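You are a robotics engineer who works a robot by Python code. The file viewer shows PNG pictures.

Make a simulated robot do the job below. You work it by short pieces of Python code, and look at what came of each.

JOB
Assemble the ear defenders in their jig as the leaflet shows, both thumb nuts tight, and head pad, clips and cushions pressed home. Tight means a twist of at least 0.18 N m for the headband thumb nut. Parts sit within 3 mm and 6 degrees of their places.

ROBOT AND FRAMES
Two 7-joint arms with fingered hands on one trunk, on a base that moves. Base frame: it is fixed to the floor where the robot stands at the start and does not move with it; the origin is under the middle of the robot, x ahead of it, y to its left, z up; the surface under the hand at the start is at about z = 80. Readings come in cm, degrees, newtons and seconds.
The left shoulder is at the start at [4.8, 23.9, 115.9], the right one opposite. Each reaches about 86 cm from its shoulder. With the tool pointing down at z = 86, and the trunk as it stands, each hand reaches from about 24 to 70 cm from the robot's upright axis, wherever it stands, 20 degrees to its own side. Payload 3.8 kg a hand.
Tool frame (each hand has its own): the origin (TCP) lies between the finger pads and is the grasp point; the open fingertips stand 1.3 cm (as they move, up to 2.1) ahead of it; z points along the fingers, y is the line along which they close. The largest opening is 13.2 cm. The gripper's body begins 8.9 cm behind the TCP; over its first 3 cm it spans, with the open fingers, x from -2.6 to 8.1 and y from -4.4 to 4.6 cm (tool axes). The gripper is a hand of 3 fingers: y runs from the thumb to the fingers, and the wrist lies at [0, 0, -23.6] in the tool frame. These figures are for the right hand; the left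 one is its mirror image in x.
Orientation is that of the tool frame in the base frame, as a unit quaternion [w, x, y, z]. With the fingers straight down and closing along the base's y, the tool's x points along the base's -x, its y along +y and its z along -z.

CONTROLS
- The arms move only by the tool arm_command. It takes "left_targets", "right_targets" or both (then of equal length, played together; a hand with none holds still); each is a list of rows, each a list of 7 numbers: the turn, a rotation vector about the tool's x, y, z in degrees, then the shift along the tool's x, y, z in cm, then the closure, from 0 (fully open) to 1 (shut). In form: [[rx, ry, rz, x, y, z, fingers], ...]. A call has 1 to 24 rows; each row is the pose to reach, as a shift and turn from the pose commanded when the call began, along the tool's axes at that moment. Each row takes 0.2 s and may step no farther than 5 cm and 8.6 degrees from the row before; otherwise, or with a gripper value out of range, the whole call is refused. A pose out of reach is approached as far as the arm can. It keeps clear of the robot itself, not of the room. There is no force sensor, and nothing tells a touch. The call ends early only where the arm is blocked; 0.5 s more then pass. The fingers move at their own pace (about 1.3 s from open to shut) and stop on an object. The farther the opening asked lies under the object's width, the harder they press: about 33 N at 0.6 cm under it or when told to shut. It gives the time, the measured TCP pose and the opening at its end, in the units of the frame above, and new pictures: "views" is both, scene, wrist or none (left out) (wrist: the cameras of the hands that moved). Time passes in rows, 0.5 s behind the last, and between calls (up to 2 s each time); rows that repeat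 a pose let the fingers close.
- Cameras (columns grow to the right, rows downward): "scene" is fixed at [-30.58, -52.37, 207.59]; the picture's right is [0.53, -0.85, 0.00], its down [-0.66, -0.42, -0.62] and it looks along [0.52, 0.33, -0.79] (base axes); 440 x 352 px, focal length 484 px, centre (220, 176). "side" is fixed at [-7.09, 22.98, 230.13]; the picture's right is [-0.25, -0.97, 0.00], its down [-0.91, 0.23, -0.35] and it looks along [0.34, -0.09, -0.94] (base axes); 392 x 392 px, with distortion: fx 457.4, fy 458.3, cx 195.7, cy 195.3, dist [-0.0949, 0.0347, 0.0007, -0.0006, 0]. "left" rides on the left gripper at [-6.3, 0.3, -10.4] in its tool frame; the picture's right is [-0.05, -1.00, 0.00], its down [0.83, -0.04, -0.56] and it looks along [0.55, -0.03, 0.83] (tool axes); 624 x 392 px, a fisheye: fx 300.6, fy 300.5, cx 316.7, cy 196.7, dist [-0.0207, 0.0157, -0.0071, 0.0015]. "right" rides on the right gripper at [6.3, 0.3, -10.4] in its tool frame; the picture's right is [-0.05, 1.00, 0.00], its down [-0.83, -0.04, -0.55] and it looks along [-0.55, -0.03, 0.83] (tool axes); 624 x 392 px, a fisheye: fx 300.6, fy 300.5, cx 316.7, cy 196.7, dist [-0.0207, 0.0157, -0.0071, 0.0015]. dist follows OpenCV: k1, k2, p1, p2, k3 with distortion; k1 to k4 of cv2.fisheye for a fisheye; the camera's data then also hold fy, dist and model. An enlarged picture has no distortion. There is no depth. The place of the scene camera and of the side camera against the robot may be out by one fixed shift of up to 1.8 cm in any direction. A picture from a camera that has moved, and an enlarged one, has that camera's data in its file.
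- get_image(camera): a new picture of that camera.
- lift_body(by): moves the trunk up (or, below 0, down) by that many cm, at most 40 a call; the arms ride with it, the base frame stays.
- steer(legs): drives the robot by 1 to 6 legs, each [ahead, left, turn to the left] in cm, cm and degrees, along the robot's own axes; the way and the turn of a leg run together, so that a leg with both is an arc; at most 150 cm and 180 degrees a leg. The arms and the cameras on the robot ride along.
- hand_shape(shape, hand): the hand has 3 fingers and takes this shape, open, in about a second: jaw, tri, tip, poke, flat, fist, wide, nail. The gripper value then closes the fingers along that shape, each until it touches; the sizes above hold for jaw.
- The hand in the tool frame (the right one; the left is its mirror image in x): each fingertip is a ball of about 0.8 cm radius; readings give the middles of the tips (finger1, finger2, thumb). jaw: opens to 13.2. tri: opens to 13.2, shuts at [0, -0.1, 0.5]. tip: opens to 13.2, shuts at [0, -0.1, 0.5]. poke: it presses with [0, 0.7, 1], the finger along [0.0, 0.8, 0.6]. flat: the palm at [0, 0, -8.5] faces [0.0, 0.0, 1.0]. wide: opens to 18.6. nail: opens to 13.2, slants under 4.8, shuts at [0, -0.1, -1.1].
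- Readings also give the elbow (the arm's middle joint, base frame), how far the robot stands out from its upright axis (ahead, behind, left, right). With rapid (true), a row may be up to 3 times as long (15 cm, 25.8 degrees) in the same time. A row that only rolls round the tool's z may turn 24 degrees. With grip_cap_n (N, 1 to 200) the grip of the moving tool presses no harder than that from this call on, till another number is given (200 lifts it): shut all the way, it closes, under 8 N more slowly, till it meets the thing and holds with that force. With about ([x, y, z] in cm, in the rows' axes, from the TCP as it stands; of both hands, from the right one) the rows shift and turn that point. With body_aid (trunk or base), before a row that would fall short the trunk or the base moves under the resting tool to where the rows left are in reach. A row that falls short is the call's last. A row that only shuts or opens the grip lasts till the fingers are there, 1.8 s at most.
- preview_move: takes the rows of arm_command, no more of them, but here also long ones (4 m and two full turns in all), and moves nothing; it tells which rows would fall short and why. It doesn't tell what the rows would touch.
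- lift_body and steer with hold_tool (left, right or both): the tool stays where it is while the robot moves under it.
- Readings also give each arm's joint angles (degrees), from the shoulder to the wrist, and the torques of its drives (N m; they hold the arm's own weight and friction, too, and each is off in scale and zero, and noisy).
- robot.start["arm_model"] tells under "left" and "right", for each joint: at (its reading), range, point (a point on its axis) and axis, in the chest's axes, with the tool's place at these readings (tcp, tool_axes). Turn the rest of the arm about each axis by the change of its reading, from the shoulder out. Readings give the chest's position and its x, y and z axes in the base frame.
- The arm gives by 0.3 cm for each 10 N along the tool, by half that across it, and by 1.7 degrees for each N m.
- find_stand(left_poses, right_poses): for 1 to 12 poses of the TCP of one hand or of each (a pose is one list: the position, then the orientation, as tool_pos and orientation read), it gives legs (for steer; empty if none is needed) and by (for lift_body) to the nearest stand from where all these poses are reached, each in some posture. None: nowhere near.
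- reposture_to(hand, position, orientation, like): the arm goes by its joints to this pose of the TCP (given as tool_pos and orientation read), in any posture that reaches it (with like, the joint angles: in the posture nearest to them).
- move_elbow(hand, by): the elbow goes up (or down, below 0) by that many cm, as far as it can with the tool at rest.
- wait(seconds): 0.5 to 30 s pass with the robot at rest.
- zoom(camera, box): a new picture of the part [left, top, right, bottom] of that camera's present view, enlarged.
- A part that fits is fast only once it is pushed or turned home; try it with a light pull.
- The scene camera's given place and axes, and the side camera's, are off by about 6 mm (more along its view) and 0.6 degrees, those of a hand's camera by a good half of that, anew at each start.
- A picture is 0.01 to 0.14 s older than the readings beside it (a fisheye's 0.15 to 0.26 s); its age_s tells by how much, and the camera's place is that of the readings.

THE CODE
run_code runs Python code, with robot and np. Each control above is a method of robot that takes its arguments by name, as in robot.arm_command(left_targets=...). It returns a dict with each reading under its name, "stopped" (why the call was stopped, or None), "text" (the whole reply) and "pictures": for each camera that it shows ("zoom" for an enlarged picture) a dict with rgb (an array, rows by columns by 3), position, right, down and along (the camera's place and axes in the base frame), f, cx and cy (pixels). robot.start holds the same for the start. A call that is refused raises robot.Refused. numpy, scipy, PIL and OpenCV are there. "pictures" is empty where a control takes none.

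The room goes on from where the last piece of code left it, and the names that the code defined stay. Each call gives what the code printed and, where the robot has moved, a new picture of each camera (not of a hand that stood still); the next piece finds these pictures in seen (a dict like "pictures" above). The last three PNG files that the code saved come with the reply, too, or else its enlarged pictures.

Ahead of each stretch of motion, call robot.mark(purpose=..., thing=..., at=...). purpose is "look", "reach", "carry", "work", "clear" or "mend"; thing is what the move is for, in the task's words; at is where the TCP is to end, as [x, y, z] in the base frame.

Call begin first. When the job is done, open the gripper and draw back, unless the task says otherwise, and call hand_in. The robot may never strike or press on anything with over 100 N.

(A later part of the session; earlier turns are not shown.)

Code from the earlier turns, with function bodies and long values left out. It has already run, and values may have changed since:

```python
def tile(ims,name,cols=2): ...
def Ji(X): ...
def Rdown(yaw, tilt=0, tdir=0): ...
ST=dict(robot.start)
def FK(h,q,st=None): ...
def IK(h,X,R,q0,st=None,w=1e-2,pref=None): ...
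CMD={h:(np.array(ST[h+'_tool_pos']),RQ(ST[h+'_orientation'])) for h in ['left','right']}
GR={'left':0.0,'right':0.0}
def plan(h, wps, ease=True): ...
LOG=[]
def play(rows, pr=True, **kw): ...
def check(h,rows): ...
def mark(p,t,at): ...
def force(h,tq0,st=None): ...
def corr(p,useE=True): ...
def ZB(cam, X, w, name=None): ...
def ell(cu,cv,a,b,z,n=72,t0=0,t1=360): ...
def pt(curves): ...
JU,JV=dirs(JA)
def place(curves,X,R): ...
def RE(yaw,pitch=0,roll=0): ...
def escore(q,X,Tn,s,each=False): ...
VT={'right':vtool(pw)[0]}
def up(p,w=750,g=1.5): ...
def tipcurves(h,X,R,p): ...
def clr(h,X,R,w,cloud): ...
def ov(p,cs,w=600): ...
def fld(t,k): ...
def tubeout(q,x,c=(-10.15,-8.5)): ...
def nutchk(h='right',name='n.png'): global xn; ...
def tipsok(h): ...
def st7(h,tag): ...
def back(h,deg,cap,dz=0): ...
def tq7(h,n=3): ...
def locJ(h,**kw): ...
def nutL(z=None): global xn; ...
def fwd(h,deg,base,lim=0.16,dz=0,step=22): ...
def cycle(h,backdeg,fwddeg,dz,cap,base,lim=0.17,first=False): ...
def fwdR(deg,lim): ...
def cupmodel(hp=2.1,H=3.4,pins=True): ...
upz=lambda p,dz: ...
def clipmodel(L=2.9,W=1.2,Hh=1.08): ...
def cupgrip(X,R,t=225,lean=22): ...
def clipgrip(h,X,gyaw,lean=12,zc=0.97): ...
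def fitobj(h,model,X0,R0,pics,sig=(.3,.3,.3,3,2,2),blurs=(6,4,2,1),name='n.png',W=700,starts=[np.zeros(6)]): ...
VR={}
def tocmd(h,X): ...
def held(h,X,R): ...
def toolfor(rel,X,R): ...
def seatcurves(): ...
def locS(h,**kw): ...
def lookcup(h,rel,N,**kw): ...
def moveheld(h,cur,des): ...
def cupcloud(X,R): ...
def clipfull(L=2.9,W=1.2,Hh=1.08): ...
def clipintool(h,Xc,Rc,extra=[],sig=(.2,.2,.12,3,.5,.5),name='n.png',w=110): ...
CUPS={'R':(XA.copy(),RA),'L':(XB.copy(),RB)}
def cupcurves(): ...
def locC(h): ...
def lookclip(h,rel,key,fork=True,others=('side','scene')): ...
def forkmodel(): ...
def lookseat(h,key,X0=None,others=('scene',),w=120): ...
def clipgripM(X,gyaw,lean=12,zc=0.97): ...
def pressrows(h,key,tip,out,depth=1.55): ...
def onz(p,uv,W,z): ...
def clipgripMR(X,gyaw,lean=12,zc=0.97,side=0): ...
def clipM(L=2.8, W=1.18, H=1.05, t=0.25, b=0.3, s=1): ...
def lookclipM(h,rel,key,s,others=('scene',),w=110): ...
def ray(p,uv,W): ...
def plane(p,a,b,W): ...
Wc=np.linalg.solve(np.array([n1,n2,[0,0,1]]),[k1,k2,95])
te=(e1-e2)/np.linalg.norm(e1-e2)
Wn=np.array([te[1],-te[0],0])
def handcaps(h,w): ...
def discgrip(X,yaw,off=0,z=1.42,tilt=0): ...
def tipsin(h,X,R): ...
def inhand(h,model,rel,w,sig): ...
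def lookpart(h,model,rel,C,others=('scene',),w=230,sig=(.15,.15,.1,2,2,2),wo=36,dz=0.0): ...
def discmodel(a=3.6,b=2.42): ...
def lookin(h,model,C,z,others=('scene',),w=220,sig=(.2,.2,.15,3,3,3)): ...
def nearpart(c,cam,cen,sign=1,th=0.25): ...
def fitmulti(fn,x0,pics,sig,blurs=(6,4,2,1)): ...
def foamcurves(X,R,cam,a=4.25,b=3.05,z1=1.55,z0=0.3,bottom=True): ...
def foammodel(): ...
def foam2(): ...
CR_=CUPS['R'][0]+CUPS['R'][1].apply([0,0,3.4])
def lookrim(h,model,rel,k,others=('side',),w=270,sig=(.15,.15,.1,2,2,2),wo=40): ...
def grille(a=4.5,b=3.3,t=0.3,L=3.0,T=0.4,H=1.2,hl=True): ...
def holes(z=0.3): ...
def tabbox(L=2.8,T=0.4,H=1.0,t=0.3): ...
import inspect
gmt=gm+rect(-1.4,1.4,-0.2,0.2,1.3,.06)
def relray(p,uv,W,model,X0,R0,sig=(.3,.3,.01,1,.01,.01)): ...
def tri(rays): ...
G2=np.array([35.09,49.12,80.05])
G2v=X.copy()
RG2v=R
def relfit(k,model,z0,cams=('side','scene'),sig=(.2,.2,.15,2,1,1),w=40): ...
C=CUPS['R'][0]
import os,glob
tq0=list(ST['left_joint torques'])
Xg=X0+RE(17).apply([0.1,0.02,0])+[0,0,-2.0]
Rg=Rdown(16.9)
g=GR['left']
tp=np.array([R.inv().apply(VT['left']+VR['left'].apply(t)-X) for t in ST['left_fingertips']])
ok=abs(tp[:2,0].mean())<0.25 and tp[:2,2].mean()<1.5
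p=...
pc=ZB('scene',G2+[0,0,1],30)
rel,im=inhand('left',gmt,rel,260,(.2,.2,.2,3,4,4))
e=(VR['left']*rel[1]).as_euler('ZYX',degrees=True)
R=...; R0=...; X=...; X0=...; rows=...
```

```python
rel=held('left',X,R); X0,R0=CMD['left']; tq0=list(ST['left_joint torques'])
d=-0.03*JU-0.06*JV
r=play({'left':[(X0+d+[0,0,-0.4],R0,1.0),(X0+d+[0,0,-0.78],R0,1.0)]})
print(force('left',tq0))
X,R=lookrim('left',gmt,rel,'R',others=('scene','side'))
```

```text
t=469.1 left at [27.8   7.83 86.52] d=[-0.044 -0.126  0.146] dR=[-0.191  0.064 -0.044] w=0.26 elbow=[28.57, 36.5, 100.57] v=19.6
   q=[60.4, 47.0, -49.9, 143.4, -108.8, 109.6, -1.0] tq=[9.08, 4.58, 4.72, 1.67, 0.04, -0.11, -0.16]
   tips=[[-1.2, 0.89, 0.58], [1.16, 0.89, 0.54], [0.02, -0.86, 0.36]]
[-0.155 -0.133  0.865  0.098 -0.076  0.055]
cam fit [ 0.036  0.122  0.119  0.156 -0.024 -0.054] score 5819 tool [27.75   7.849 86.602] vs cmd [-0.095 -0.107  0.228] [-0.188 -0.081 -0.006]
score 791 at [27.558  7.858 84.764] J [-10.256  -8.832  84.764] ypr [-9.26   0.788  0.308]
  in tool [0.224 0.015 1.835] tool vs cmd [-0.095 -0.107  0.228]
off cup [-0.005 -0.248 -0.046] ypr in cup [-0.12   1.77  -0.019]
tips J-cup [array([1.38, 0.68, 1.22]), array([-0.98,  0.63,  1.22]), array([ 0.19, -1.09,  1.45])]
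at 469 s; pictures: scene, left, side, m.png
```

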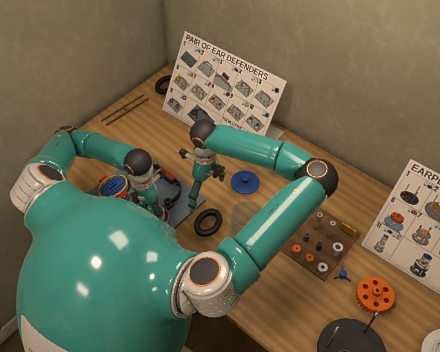

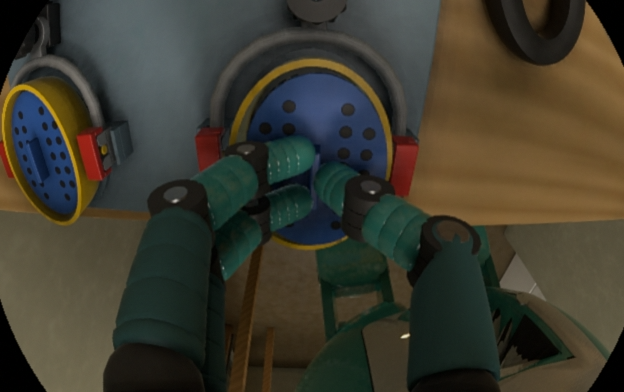

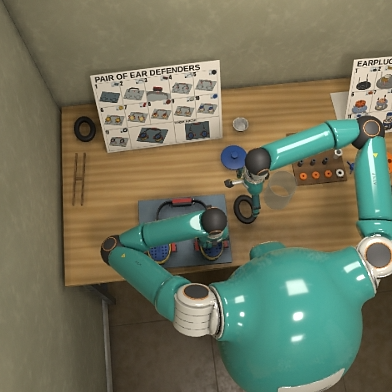

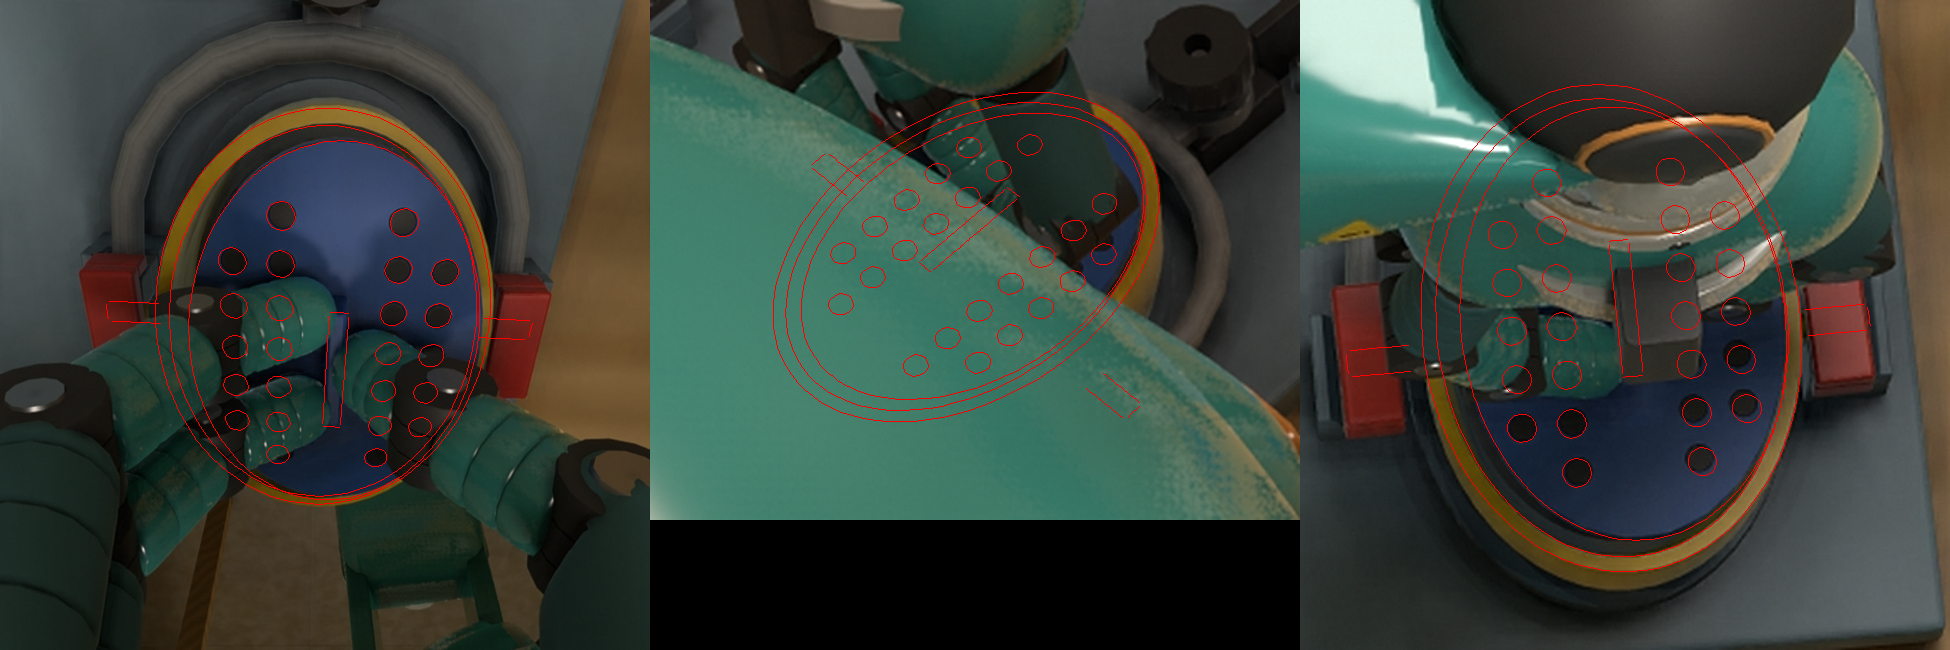

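```python
rel=held('left',X,R); X0,R0=CMD['left']; tq0=list(ST['left_joint torques'])
d=0.06*JU+0.3*JV
r=play({'left':[(X0+d+[0,0,0.0],R0,1.0),(X0+d+[0,0,-0.25],R0,1.0)]})
print(force('left',tq0))
X,R=lookrim('left',gmt,rel,'R',others=('scene','side'))
```

```text
t=469.9 left at [27.84  8.04 86.12] d=[-0.114 -0.202 -0.004] dR=[-0.191  0.064 -0.044] w=0.26 elbow=[28.56, 37.27, 101.8] v=20.3
   q=[61.8, 49.3, -52.4, 143.5, -108.8, 106.5, -1.0] tq=[9.05, 3.76, 4.62, 1.49, -0.08, -0.1, -0.22]
   tips=[[-1.2, 0.89, 0.58], [1.16, 0.89, 0.54], [0.02, -0.86, 0.36]]
[-0.373  0.788  0.921 -0.134  0.044  0.062]
cam fit [ 0.085  0.187  0.09   0.381 -0.294 -0.102] score 5935 tool [27.747  8.175 86.205] vs cmd [-0.207 -0.067  0.08 ] [-0.017 -0.353 -0.088]
score 803 at [27.545  8.183 84.415] J [-10.323  -8.514  84.415] ypr [-9.271  3.123 -0.289]
  in tool [0.241 0.005 1.785] tool vs cmd [-0.207 -0.067  0.08 ]
off cup [-0.072  0.07  -0.395] ypr in cup [-0.145  4.105 -0.617]
tips J-cup [array([1.32, 1.  , 0.83]), array([-1.04,  0.95,  0.82]), array([ 0.13, -0.77,  1.05])]
at 470 s; pictures: scene, left, side, m.png
```

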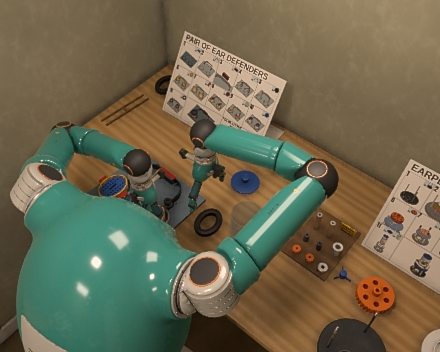

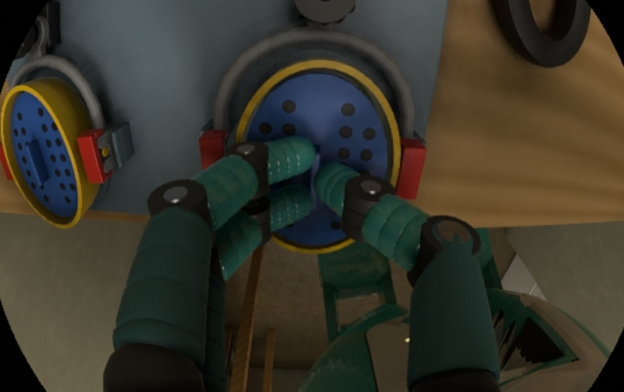

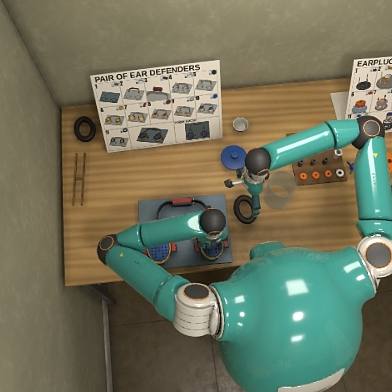

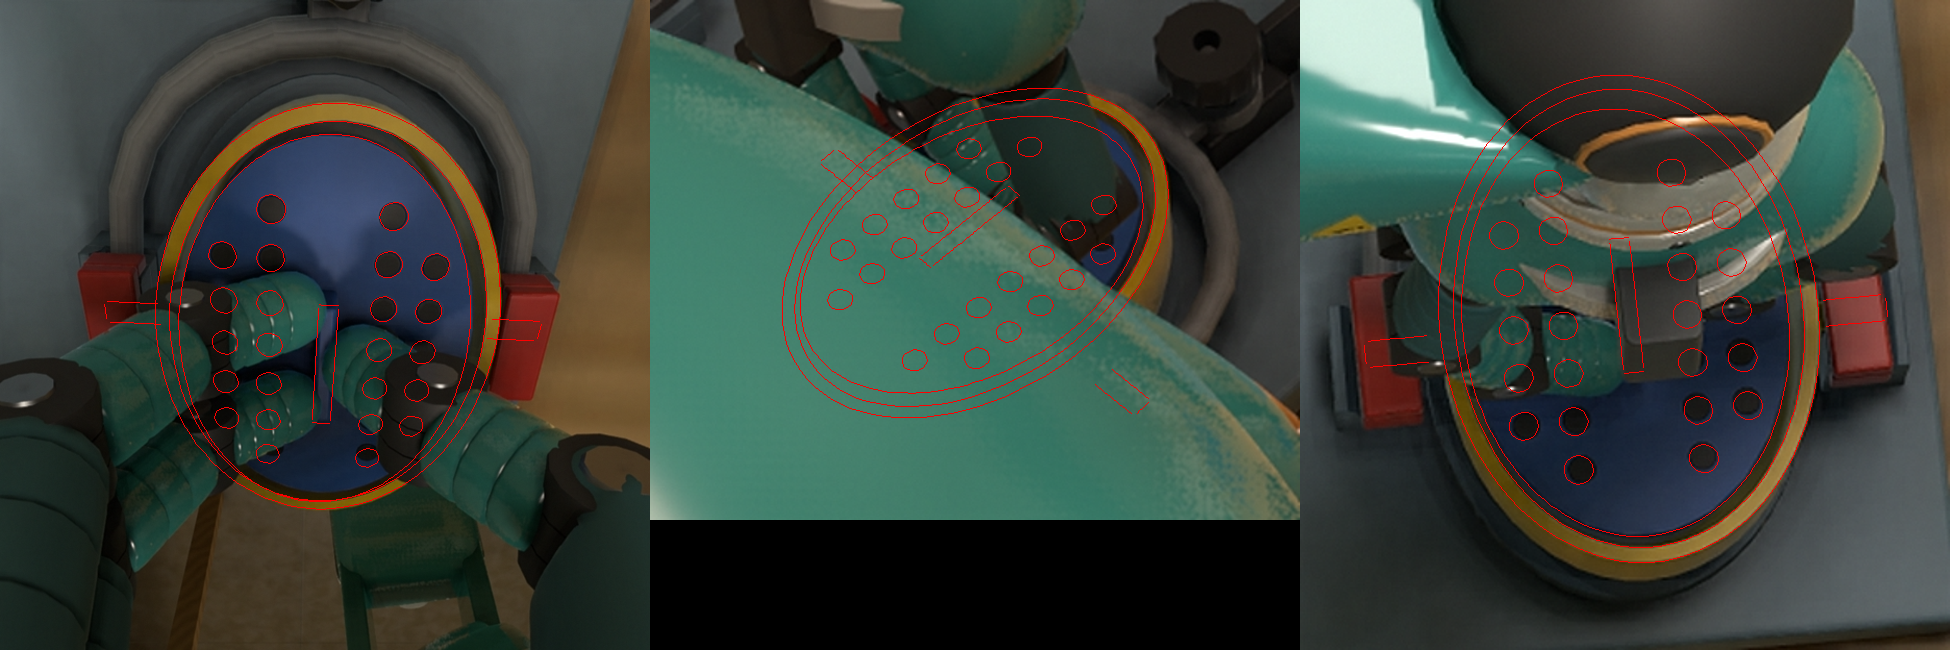

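```python
X0,R0=CMD['left']; tq0=list(ST['left_joint torques'])
rel=(np.array([0.22,0.01,1.835]),rel[1])
d=0.1*JU
r=play({'left':[(X0+d+[0,0,-0.35],R0,1.0),(X0+d+[0,0,-0.7],R0,1.0)]})
print(force('left',tq0))
X,R=lookrim('left',gmt,rel,'R',others=('scene','side'),sig=(.1,.1,.05,1,.6,.6))
```

```text
t=470.7 left at [28.05  8.17 85.64] d=[-0.002 -0.055  0.216] dR=[-0.077  0.056 -0.043] w=0.26 elbow=[29.13, 37.91, 103.23] v=21.1
   q=[64.7, 51.4, -56.8, 143.2, -108.9, 102.3, -0.2] tq=[8.25, 4.51, 3.44, 1.54, 0.03, -0.17, -0.11]
   tips=[[-1.2, 0.89, 0.58], [1.21, 0.78, 0.47], [0.02, -0.86, 0.36]]
[ 0.736 -0.393  3.426  0.118  0.037 -0.11 ]
cam fit [-0.015  0.183  0.067  0.297 -0.093 -0.019] score 5458 tool [27.845  8.182 85.669] vs cmd [-0.208 -0.043  0.244] [-0.205 -0.255 -0.121]
score 826 at [27.646  8.206 83.821] J [-10.228  -8.475  83.821] ypr [-8.151  1.002  0.491]
  in tool [0.239 0.027 1.843] tool vs cmd [-0.208 -0.043  0.244]
off cup [ 0.023  0.109 -0.989] ypr in cup [0.988 1.989 0.182]
tips J-cup [array([1.42, 1.02, 0.29]), array([-0.99,  0.87,  0.35]), array([ 0.23, -0.75,  0.51])]
at 471 s; pictures: scene, left, side, m.png
```

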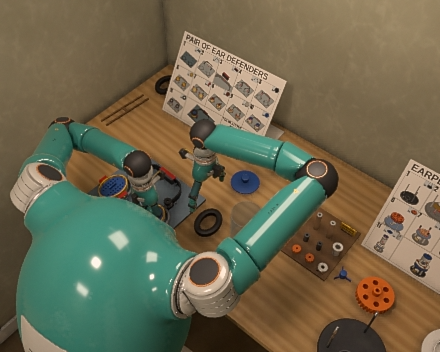

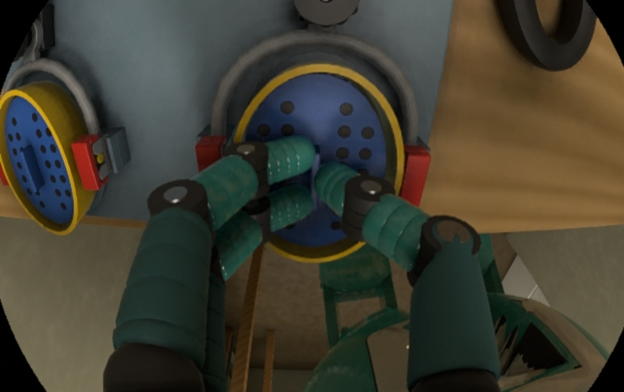

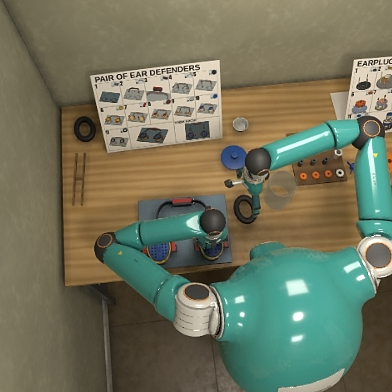

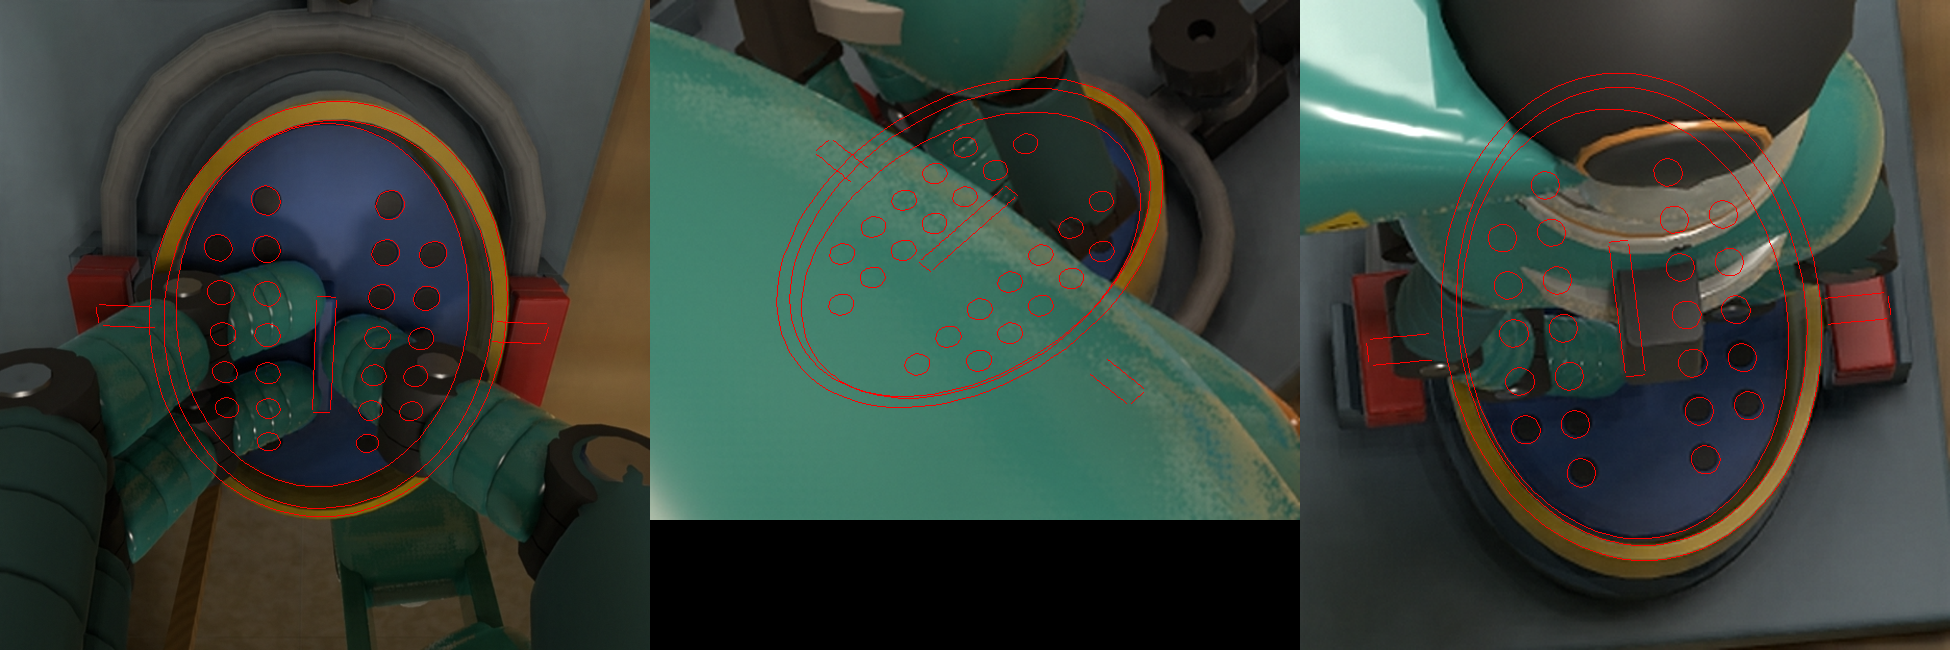

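```python
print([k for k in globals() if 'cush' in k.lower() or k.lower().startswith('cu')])
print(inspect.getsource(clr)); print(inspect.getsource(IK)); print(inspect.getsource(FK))
CA=np.array([37.2,-6.8,80.05]); CB=np.array([82,42.5,80.05])
pa=ZB('right',CA+[0,0,1],130); sa=ZB('side',CA+[0,0,1],40); ca=ZB('scene',CA+[0,0,1],44); sb=ZB('side',CB+[0,0,1],44); cb=ZB('scene',CB+[0,0,1],44); la=ZB('left',CA+[0,0,1],140)
tile([up(x,640,1.8) for x in (pa,sa,ca,la,sb,cb)],'m.png',3)
```

```text
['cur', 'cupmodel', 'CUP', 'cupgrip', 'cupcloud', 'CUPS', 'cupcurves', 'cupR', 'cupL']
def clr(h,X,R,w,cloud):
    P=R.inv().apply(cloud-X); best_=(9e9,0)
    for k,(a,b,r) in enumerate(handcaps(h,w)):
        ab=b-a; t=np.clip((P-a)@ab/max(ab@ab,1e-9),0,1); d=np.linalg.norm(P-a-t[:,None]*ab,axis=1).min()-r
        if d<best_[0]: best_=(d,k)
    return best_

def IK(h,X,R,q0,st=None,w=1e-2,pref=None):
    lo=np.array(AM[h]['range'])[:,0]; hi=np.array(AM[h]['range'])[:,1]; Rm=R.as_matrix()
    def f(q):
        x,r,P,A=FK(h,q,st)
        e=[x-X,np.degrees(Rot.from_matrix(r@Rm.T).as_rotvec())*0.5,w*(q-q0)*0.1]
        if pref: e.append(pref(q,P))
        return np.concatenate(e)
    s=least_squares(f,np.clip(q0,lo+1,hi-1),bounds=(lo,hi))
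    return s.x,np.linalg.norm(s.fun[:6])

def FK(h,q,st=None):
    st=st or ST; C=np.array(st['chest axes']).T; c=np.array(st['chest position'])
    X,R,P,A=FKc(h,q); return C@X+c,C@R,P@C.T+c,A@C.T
at 471 s; pictures: m.png
```

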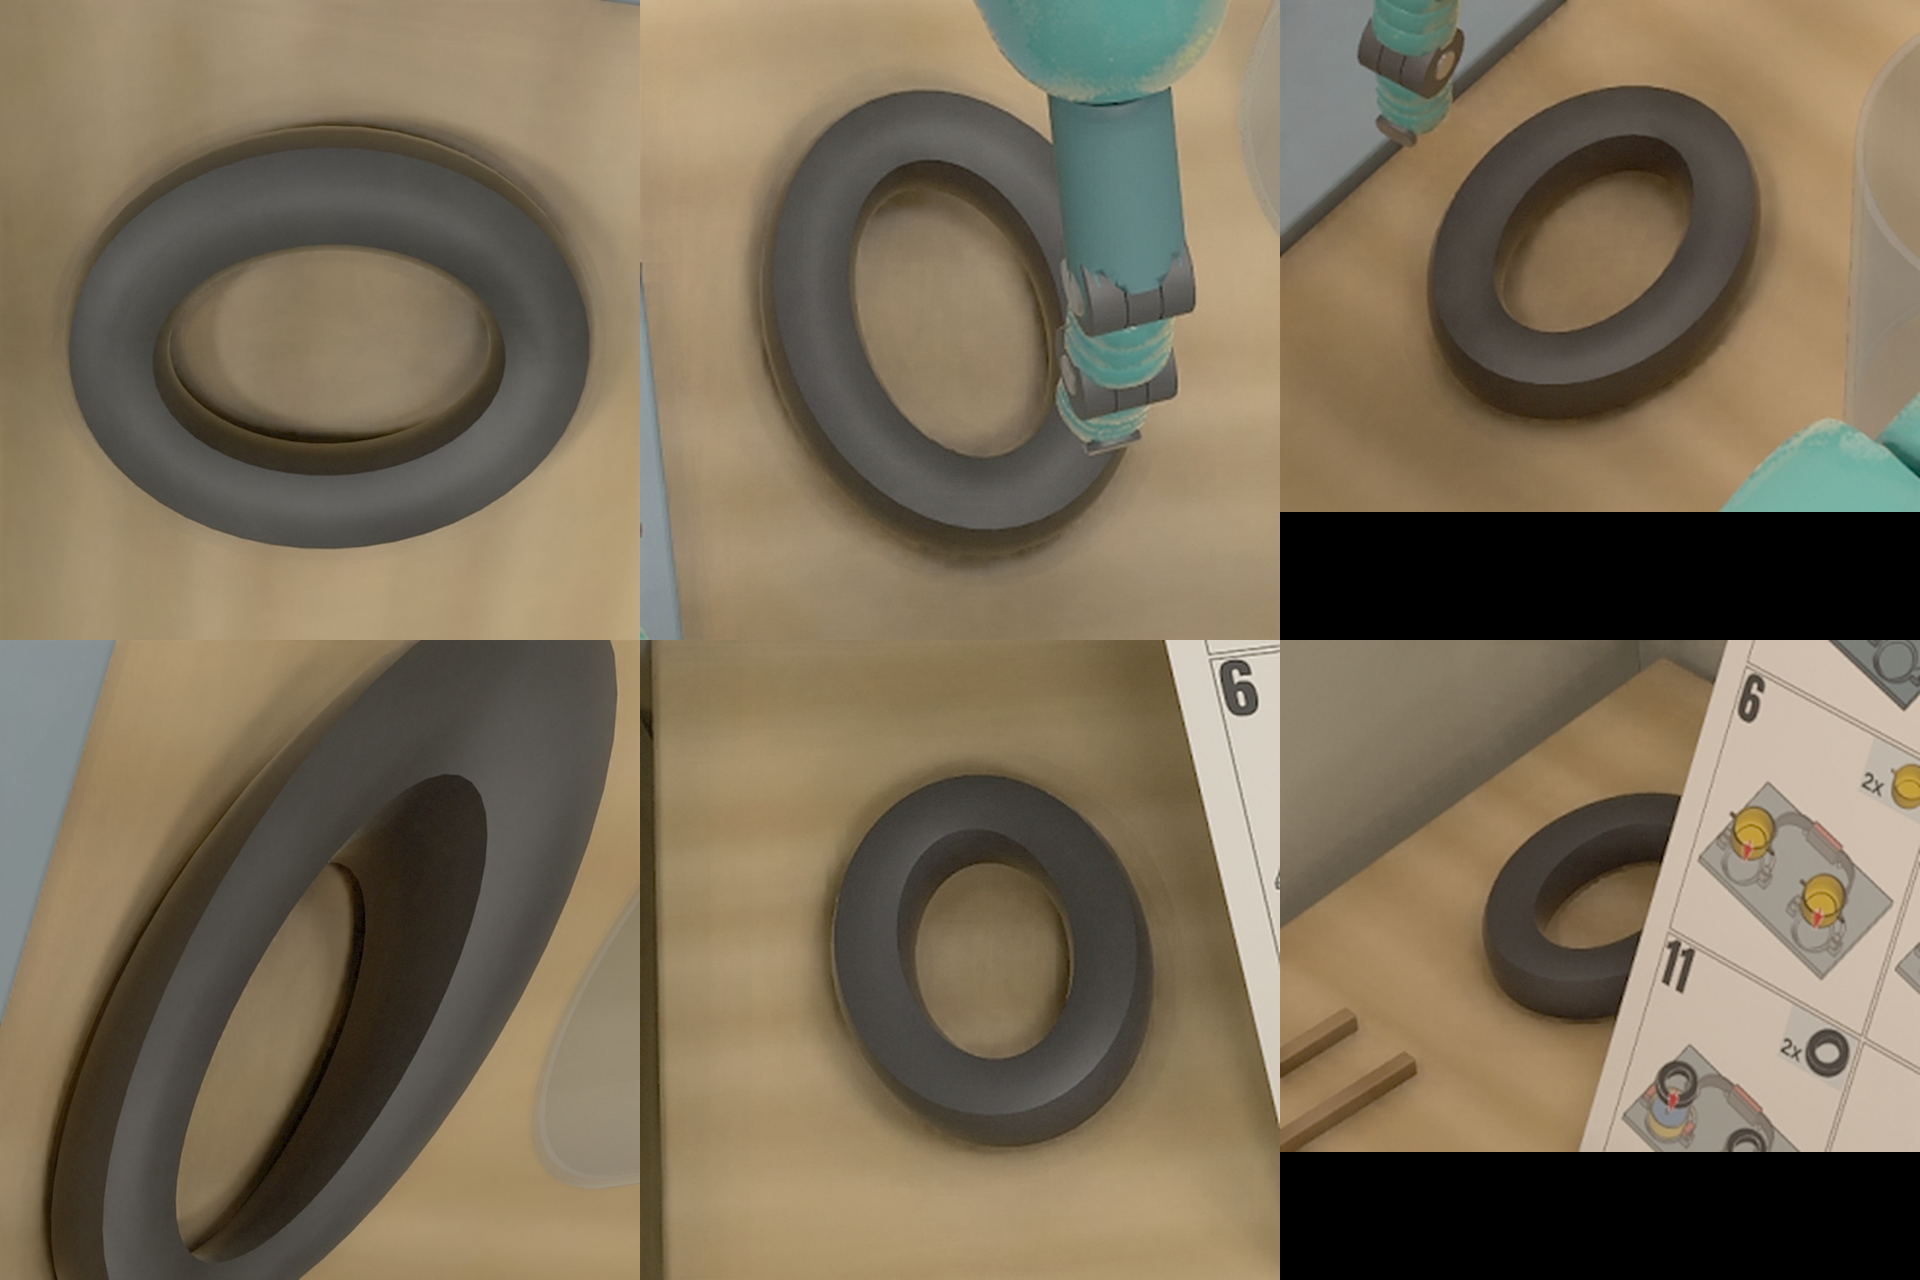

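```python
def cushm(a=5.1,b=3.9,w=1.8,z1=1.7,z0=0.0,cam=None,X=None,R=None,wi=None):
    cs=[ell(0,0,a,b,z1,160),ell(0,0,a-w,b-w,z1,120)]
    if cam is not None:
        c=R.inv().apply(cam-X); t=np.linspace(0,2*np.pi,200,endpoint=False)
        for aa,bb,s in ((a,b,1),(a-w,b-w,-1)):
            P=np.c_[aa*np.cos(t),bb*np.sin(t),z0+0*t]; n=s*np.c_[np.cos(t)/aa,np.sin(t)/bb,0*t]; n/=np.linalg.norm(n,axis=1)[:,None]
            d=c-P; d[:,2]=0; v=(n*d).sum(1)/np.linalg.norm(d,axis=1)>0.35
            if v.any():
                k=np.argmin(v); idx=np.roll(np.arange(200),-k); idx=idx[v[idx]]
                if len(idx)>3: cs.append(P[idx])
    return cs
pics=[pa,sa,ca,la]; cams=[corr(p)['position'] for p in pics]
def fnA(x,cam):
    i=int(np.argmin([np.linalg.norm(cam-c) for c in cams])); X=np.array([x[0]+(x[8+2*(i-1)] if i else 0),x[1]+(x[9+2*(i-1)] if i else 0),80.05]); R=RE(x[2])
    return place(cushm(x[3],x[4],x[5],x[6],x[7],cam,X,R),X,R)
x=fitmulti(fnA,[37.2,-6.8,0,5.1,3.9,1.8,1.7,0.1]+[0]*6,pics,[.3,.3,3,.1,.1,.1,.2,.15]+[.12]*6,blurs=(8,6,4,2))
x=fitmulti(fnA,x,pics,np.array([.3,.3,3,.1,.1,.1,.2,.15]+[.15]*6)*.6,blurs=(4,2,1)); print(x); xA=x
tile([ov(p,fnA(x,corr(p)['position']),900) for p in pics],'m.png',2)
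```

```text
[37.355 -6.818 -1.687  5.03   3.816  1.611  1.908 -0.234 -0.113  0.169 -0.111  0.211 -0.125  0.098]
at 471 s; pictures: m.png
```

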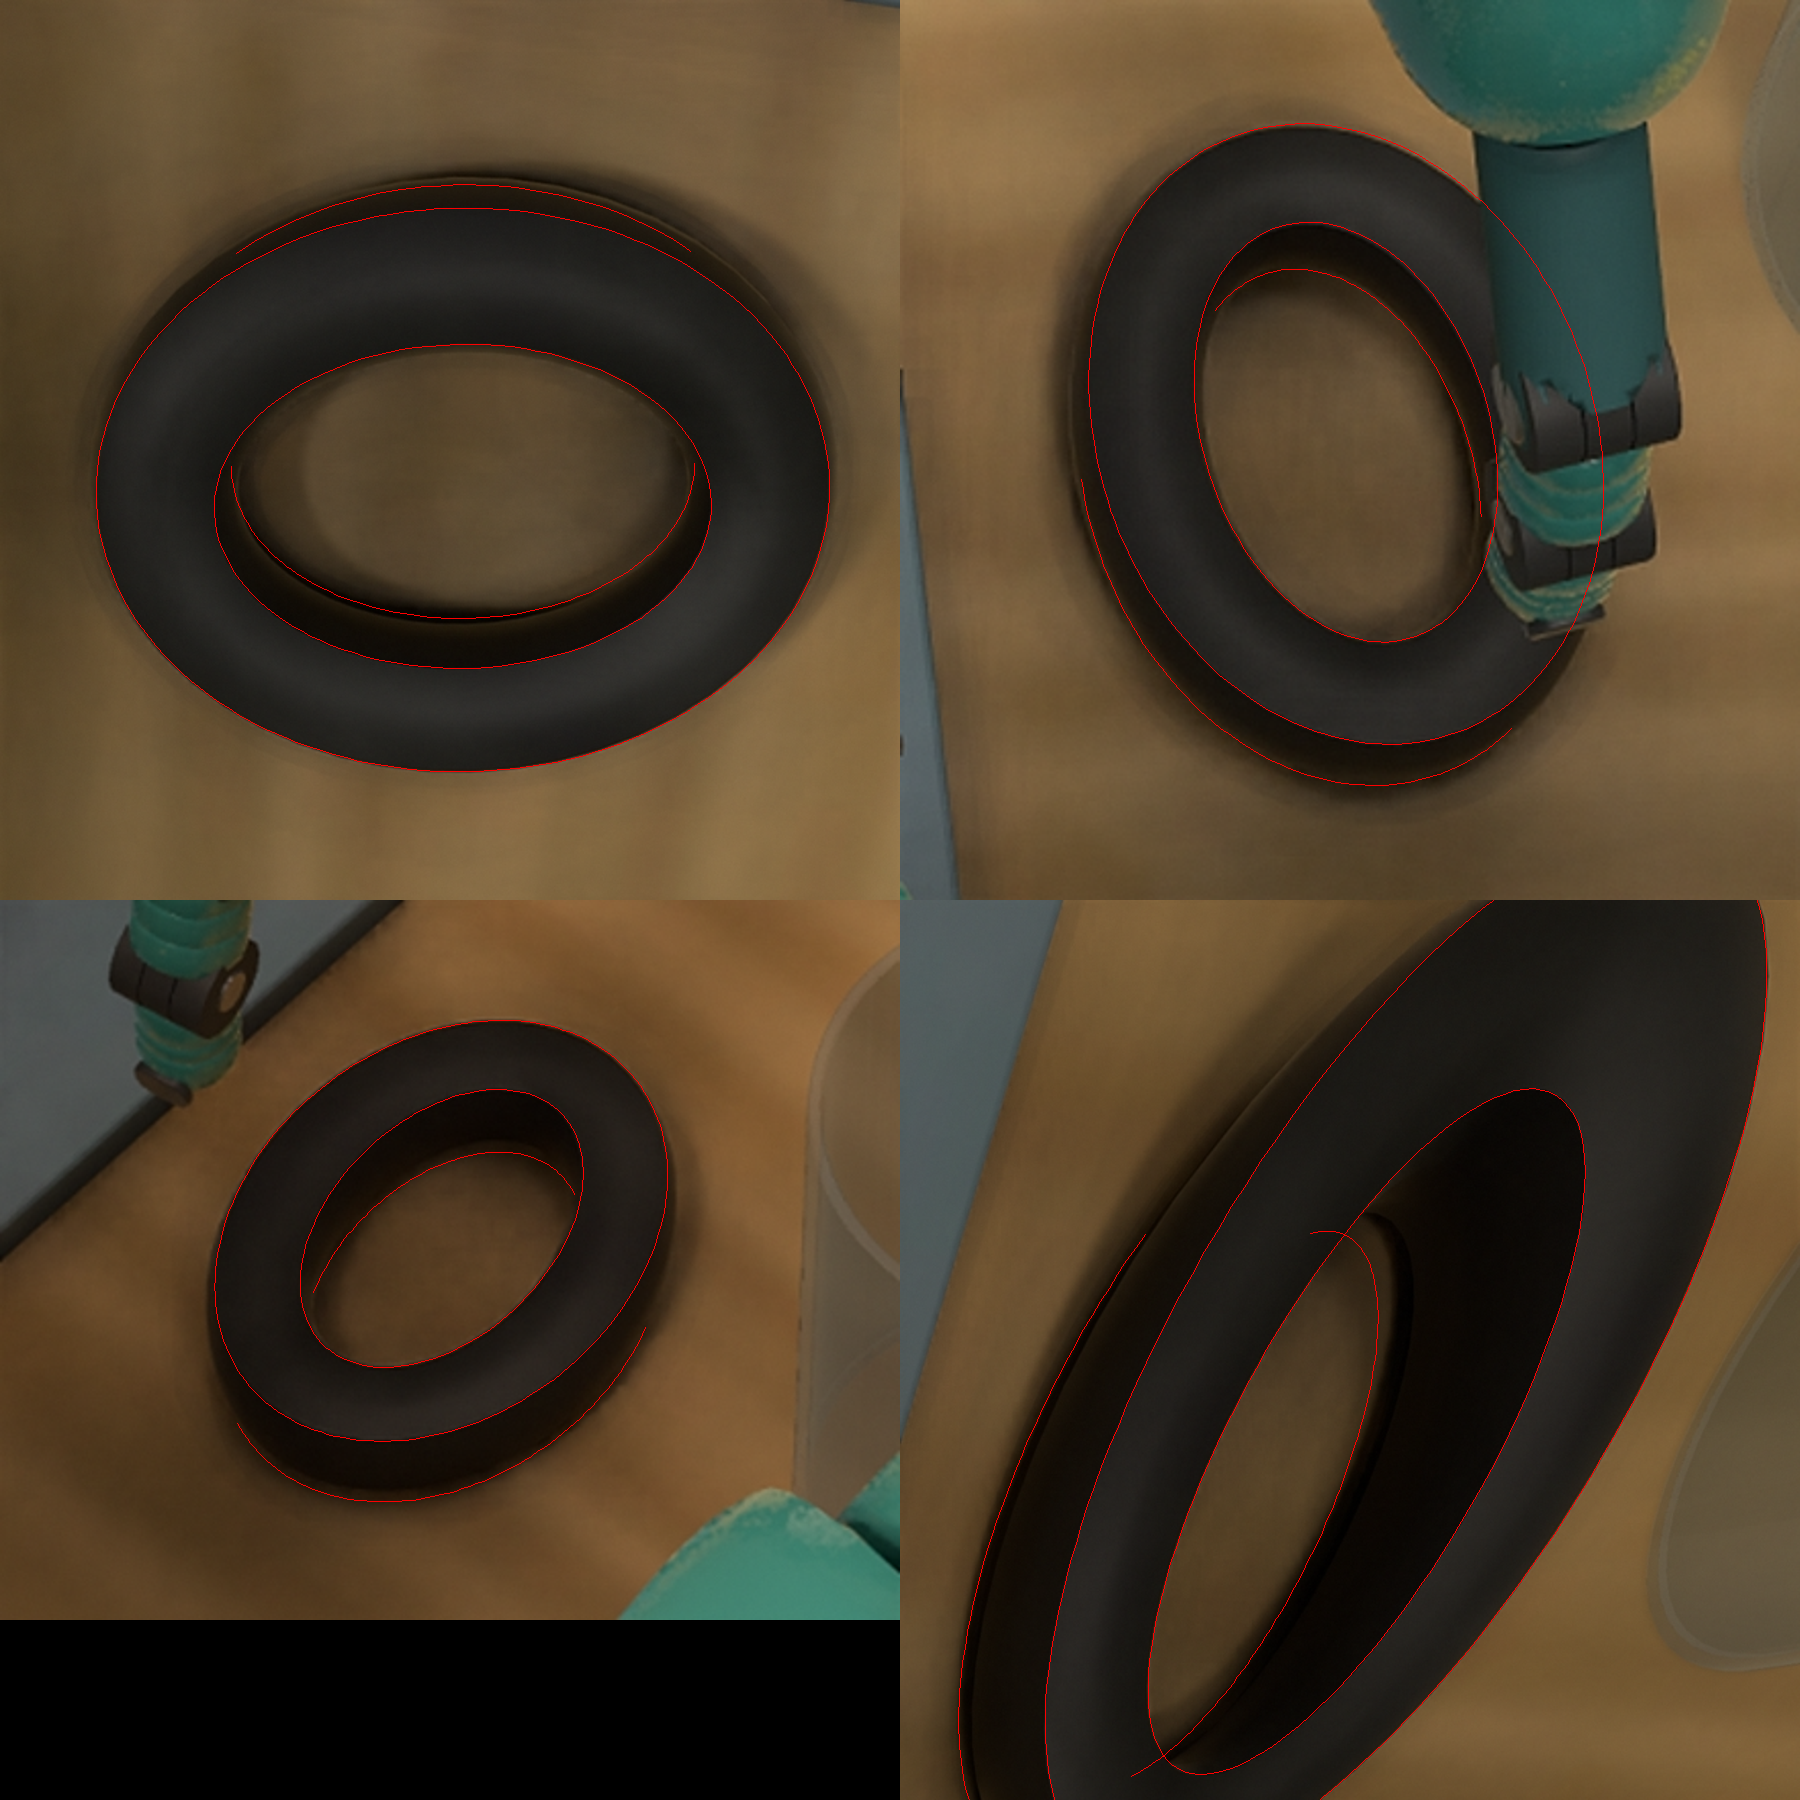

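```python
x=xA.copy(); x[7]=0.3
x=fitmulti(fnA,x,pics,np.array([.1,.1,1,.05,.05,.05,.1,.08]+[.08]*6),blurs=(2,1)); print(x); xA=x
pb=[sb,cb]; camsB=[corr(p)['position'] for p in pb]
def fnB(x,cam):
    X=np.array([x[0],x[1],80.05]); R=RE(x[2]); return place(cushm(5.0,3.8,1.6,1.9,0.3,cam,X,R),X,R)
best=None
for y0 in (-10,0,10):
    xb=fitmulti(fnB,[82,42.5,y0],[sb],[.4,.4,6],blurs=(8,6,4,2,1)); print(xb)
    sc=escore(corr(sb),*pt(fnB(xb,camsB[0])),1)
    if best is None or sc>best[0]: best=(sc,xb)
xb=best[1]
tile([ov(p,fnB(xb,corr(p)['position']),650) for p in pb]+[ov(ca,fnA(xA,cams[2]),650)],'m.png',3)
la2=ZB('left',CA+[0,2.5,0.5],70); tile([up(la2,900,2.6),ov(la,fnA(xA,cams[3]),900)],'n.png',2)
```

```text
[37.353 -6.818 -1.492  5.022  3.818  1.608  1.932  0.214 -0.126  0.2   -0.136  0.213 -0.13   0.126]
[81.771 41.673  2.061]
[81.769 41.673  2.268]
[81.771 41.671  2.332]
at 471 s; pictures: m.png, n.png
```

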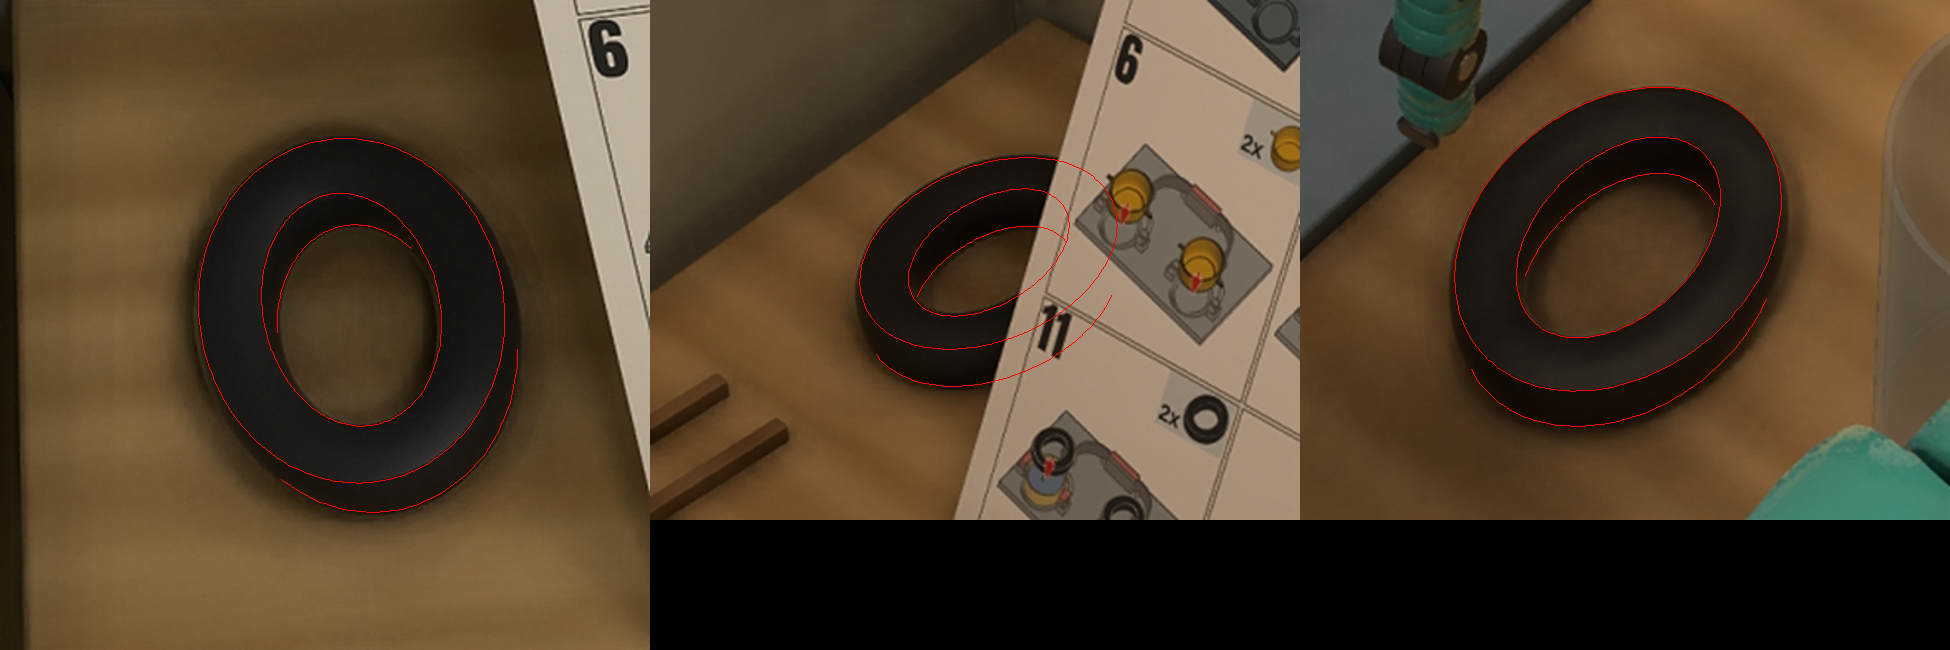

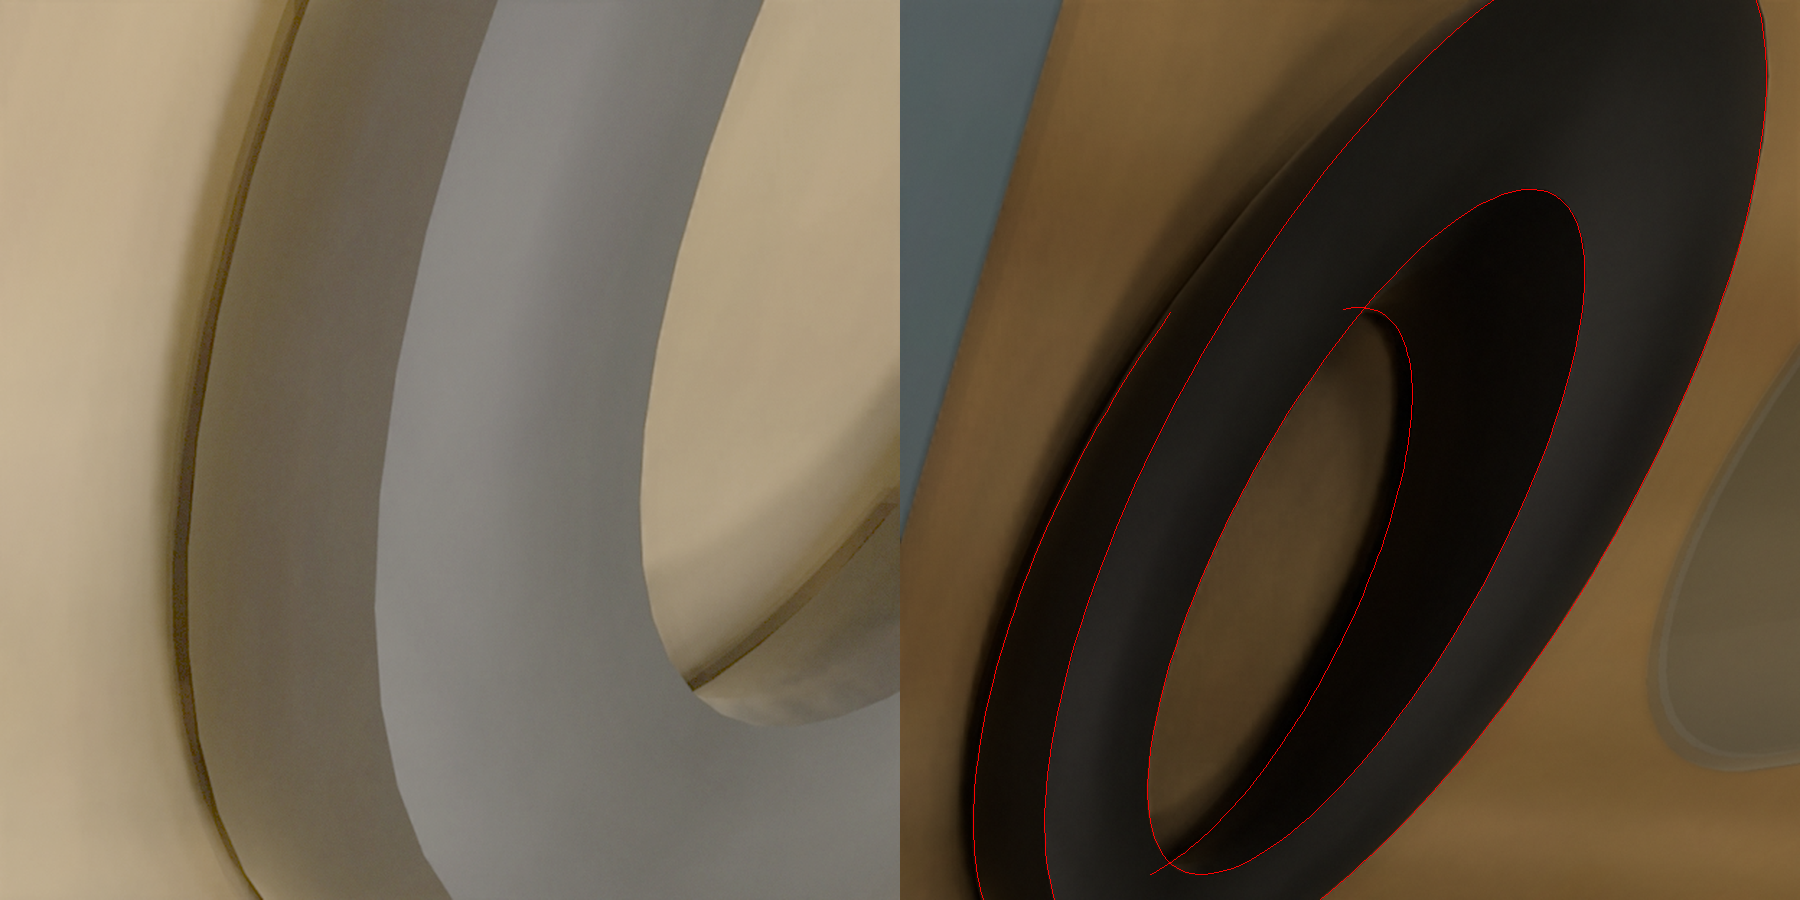

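```python
CB=np.array([81.77,41.67,80.05]); CA=np.array([37.23,-6.62,80.05])
print({k:ST[k] for k in ST if not k.startswith('left') and not k.startswith('right') and k not in('text','pictures')})
def QQ(R): q=R.as_quat(); return [float(q[3]),float(q[0]),float(q[1]),float(q[2])]
for tilt in (0,8,15):
    R_=Rdown(2,tilt,2); r=robot.find_stand(left_poses=[[*map(float,CB+[0,0,1.6]),*QQ(R_)]]); print(tilt,r['text'])
print(Wc,Wn,te)
p=robot.get_image(camera='right')['pictures']['right']; p2=robot.get_image(camera='left')['pictures']['left']
tile([up(p,990,1.8),up(p2,990,1.8)],'m.png',2)
for t in LOG:
    if 'bump' in t or 'crawl' in t: print(t[:300])
```

```text
{'stopped': None, 't': 470.7, 'trunk travel left (down, up)': [-44.8, 3.3], 'robot x, y, heading': [0.39, -4.6, 0.1], 'stands out': [44.5, 28.0, 49.2, 36.9], 'chest position': [1.67, -4.57, 115.2], 'chest axes': [[0.9632, 0.0037, -0.2686], [-0.0039, 1.0, 0.0], [0.2686, 0.001, 0.9633]], 'arm_model': {'left': {'at': [66.93, 93.91, -42.13, 101.97, -80.48, 95.26, -62.11], 'range': [[-66.0, 170.0], [-23.0, 147.0], [-147.0, 147.0], [2.0, 144.0], [-164.0, 164.0], [-115.0, 115.0], [-172.0, 172.0]], 'point': [[2.0, 17.39, 0.0], [3.88, 23.92, 1.19], [5.92, 33.17, 3.14], [13.32, 53.95, 8.76], [22.37, 52.12, 12.53], [39.13, 42.69, 18.85], [40.52, 42.69, 13.53]], 'axis': [[0.0, -0.9553, -0.2955], [0.3919, -0.2719, 0.8789], [-0.2112, -0.9564, -0.2017], [0.4011, 0.1033, -0.9102], [-0.8281, 0.4656, -0.3121], [0.4525, 0.8839, 0.1181], [-0.2536, 0.0006, 0.9673]], 'slides': [False, False, False, False, False, False, False], 'tcp': [45.12, 42.68, -4.01], 'tool_axes': [[-0.9673, -0.0002, -0.2536], [-0.0001, 1.0, -0.0006], [0.2536, -0.0006, -0.9673]]}, 'right': {'at': [112.29, 41.71, -62.63, 107.26, 107.03, -99.83, 2.91], 'range': [[-66.0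, 170.0], [-23.0, 147.0], [-147.0, 147.0], [2.0, 144.0], [-164.0, 164.0], [-115.0, 115.0], [-172.0, 172.0]], 'point': [[2.0, -17.39, 0.0], [3.89, -23.46, 2.69], [12.03, -26.31, 7.06], [31.52, -30.18, 18.16], [33.18, -20.81, 21.16], [31.35, -0.9, 24.27], [32.74, -0.9, 18.95]], 'axis': [[0.0, -0.9553, 0.2955], [0.3793, -0.2734, -0.884], [0.8419, -0.2945, 0.4523], [-0.5134, -0.1782, 0.8395], [-0.0907, 0.984, 0.1534], [0.9663, 0.0497, 0.2526], [0.2529, 0.0006, -0.9675]], 'slides': [False, False, False, False, False, False, False], 'tcp': [37.32, -0.89, 1.4], 'tool_axes': [[-0.9675, 0.0011, -0.2529], [0.0009, 1.0, 0.0009], [0.2529, 0.0006, -0.9675]]}}}
0 legs: [[15.0, 22.5, 0.0], [0.0, 0.0, -30.0]]
by: 0.0
8 legs: [[15.0, 15.0, 0.0], [0.0, 0.0, -30.0]]
by: 0.0
15 legs: [[15.0, 7.5, 0.0], [0.0, 0.0, -30.0]]
by: 0.0
[95.032 50.396 95.   ] [-0.134 -0.991  0.   ] [ 0.991 -0.134  0.   ]
at 471 s; pictures: scene, side, m.png
```

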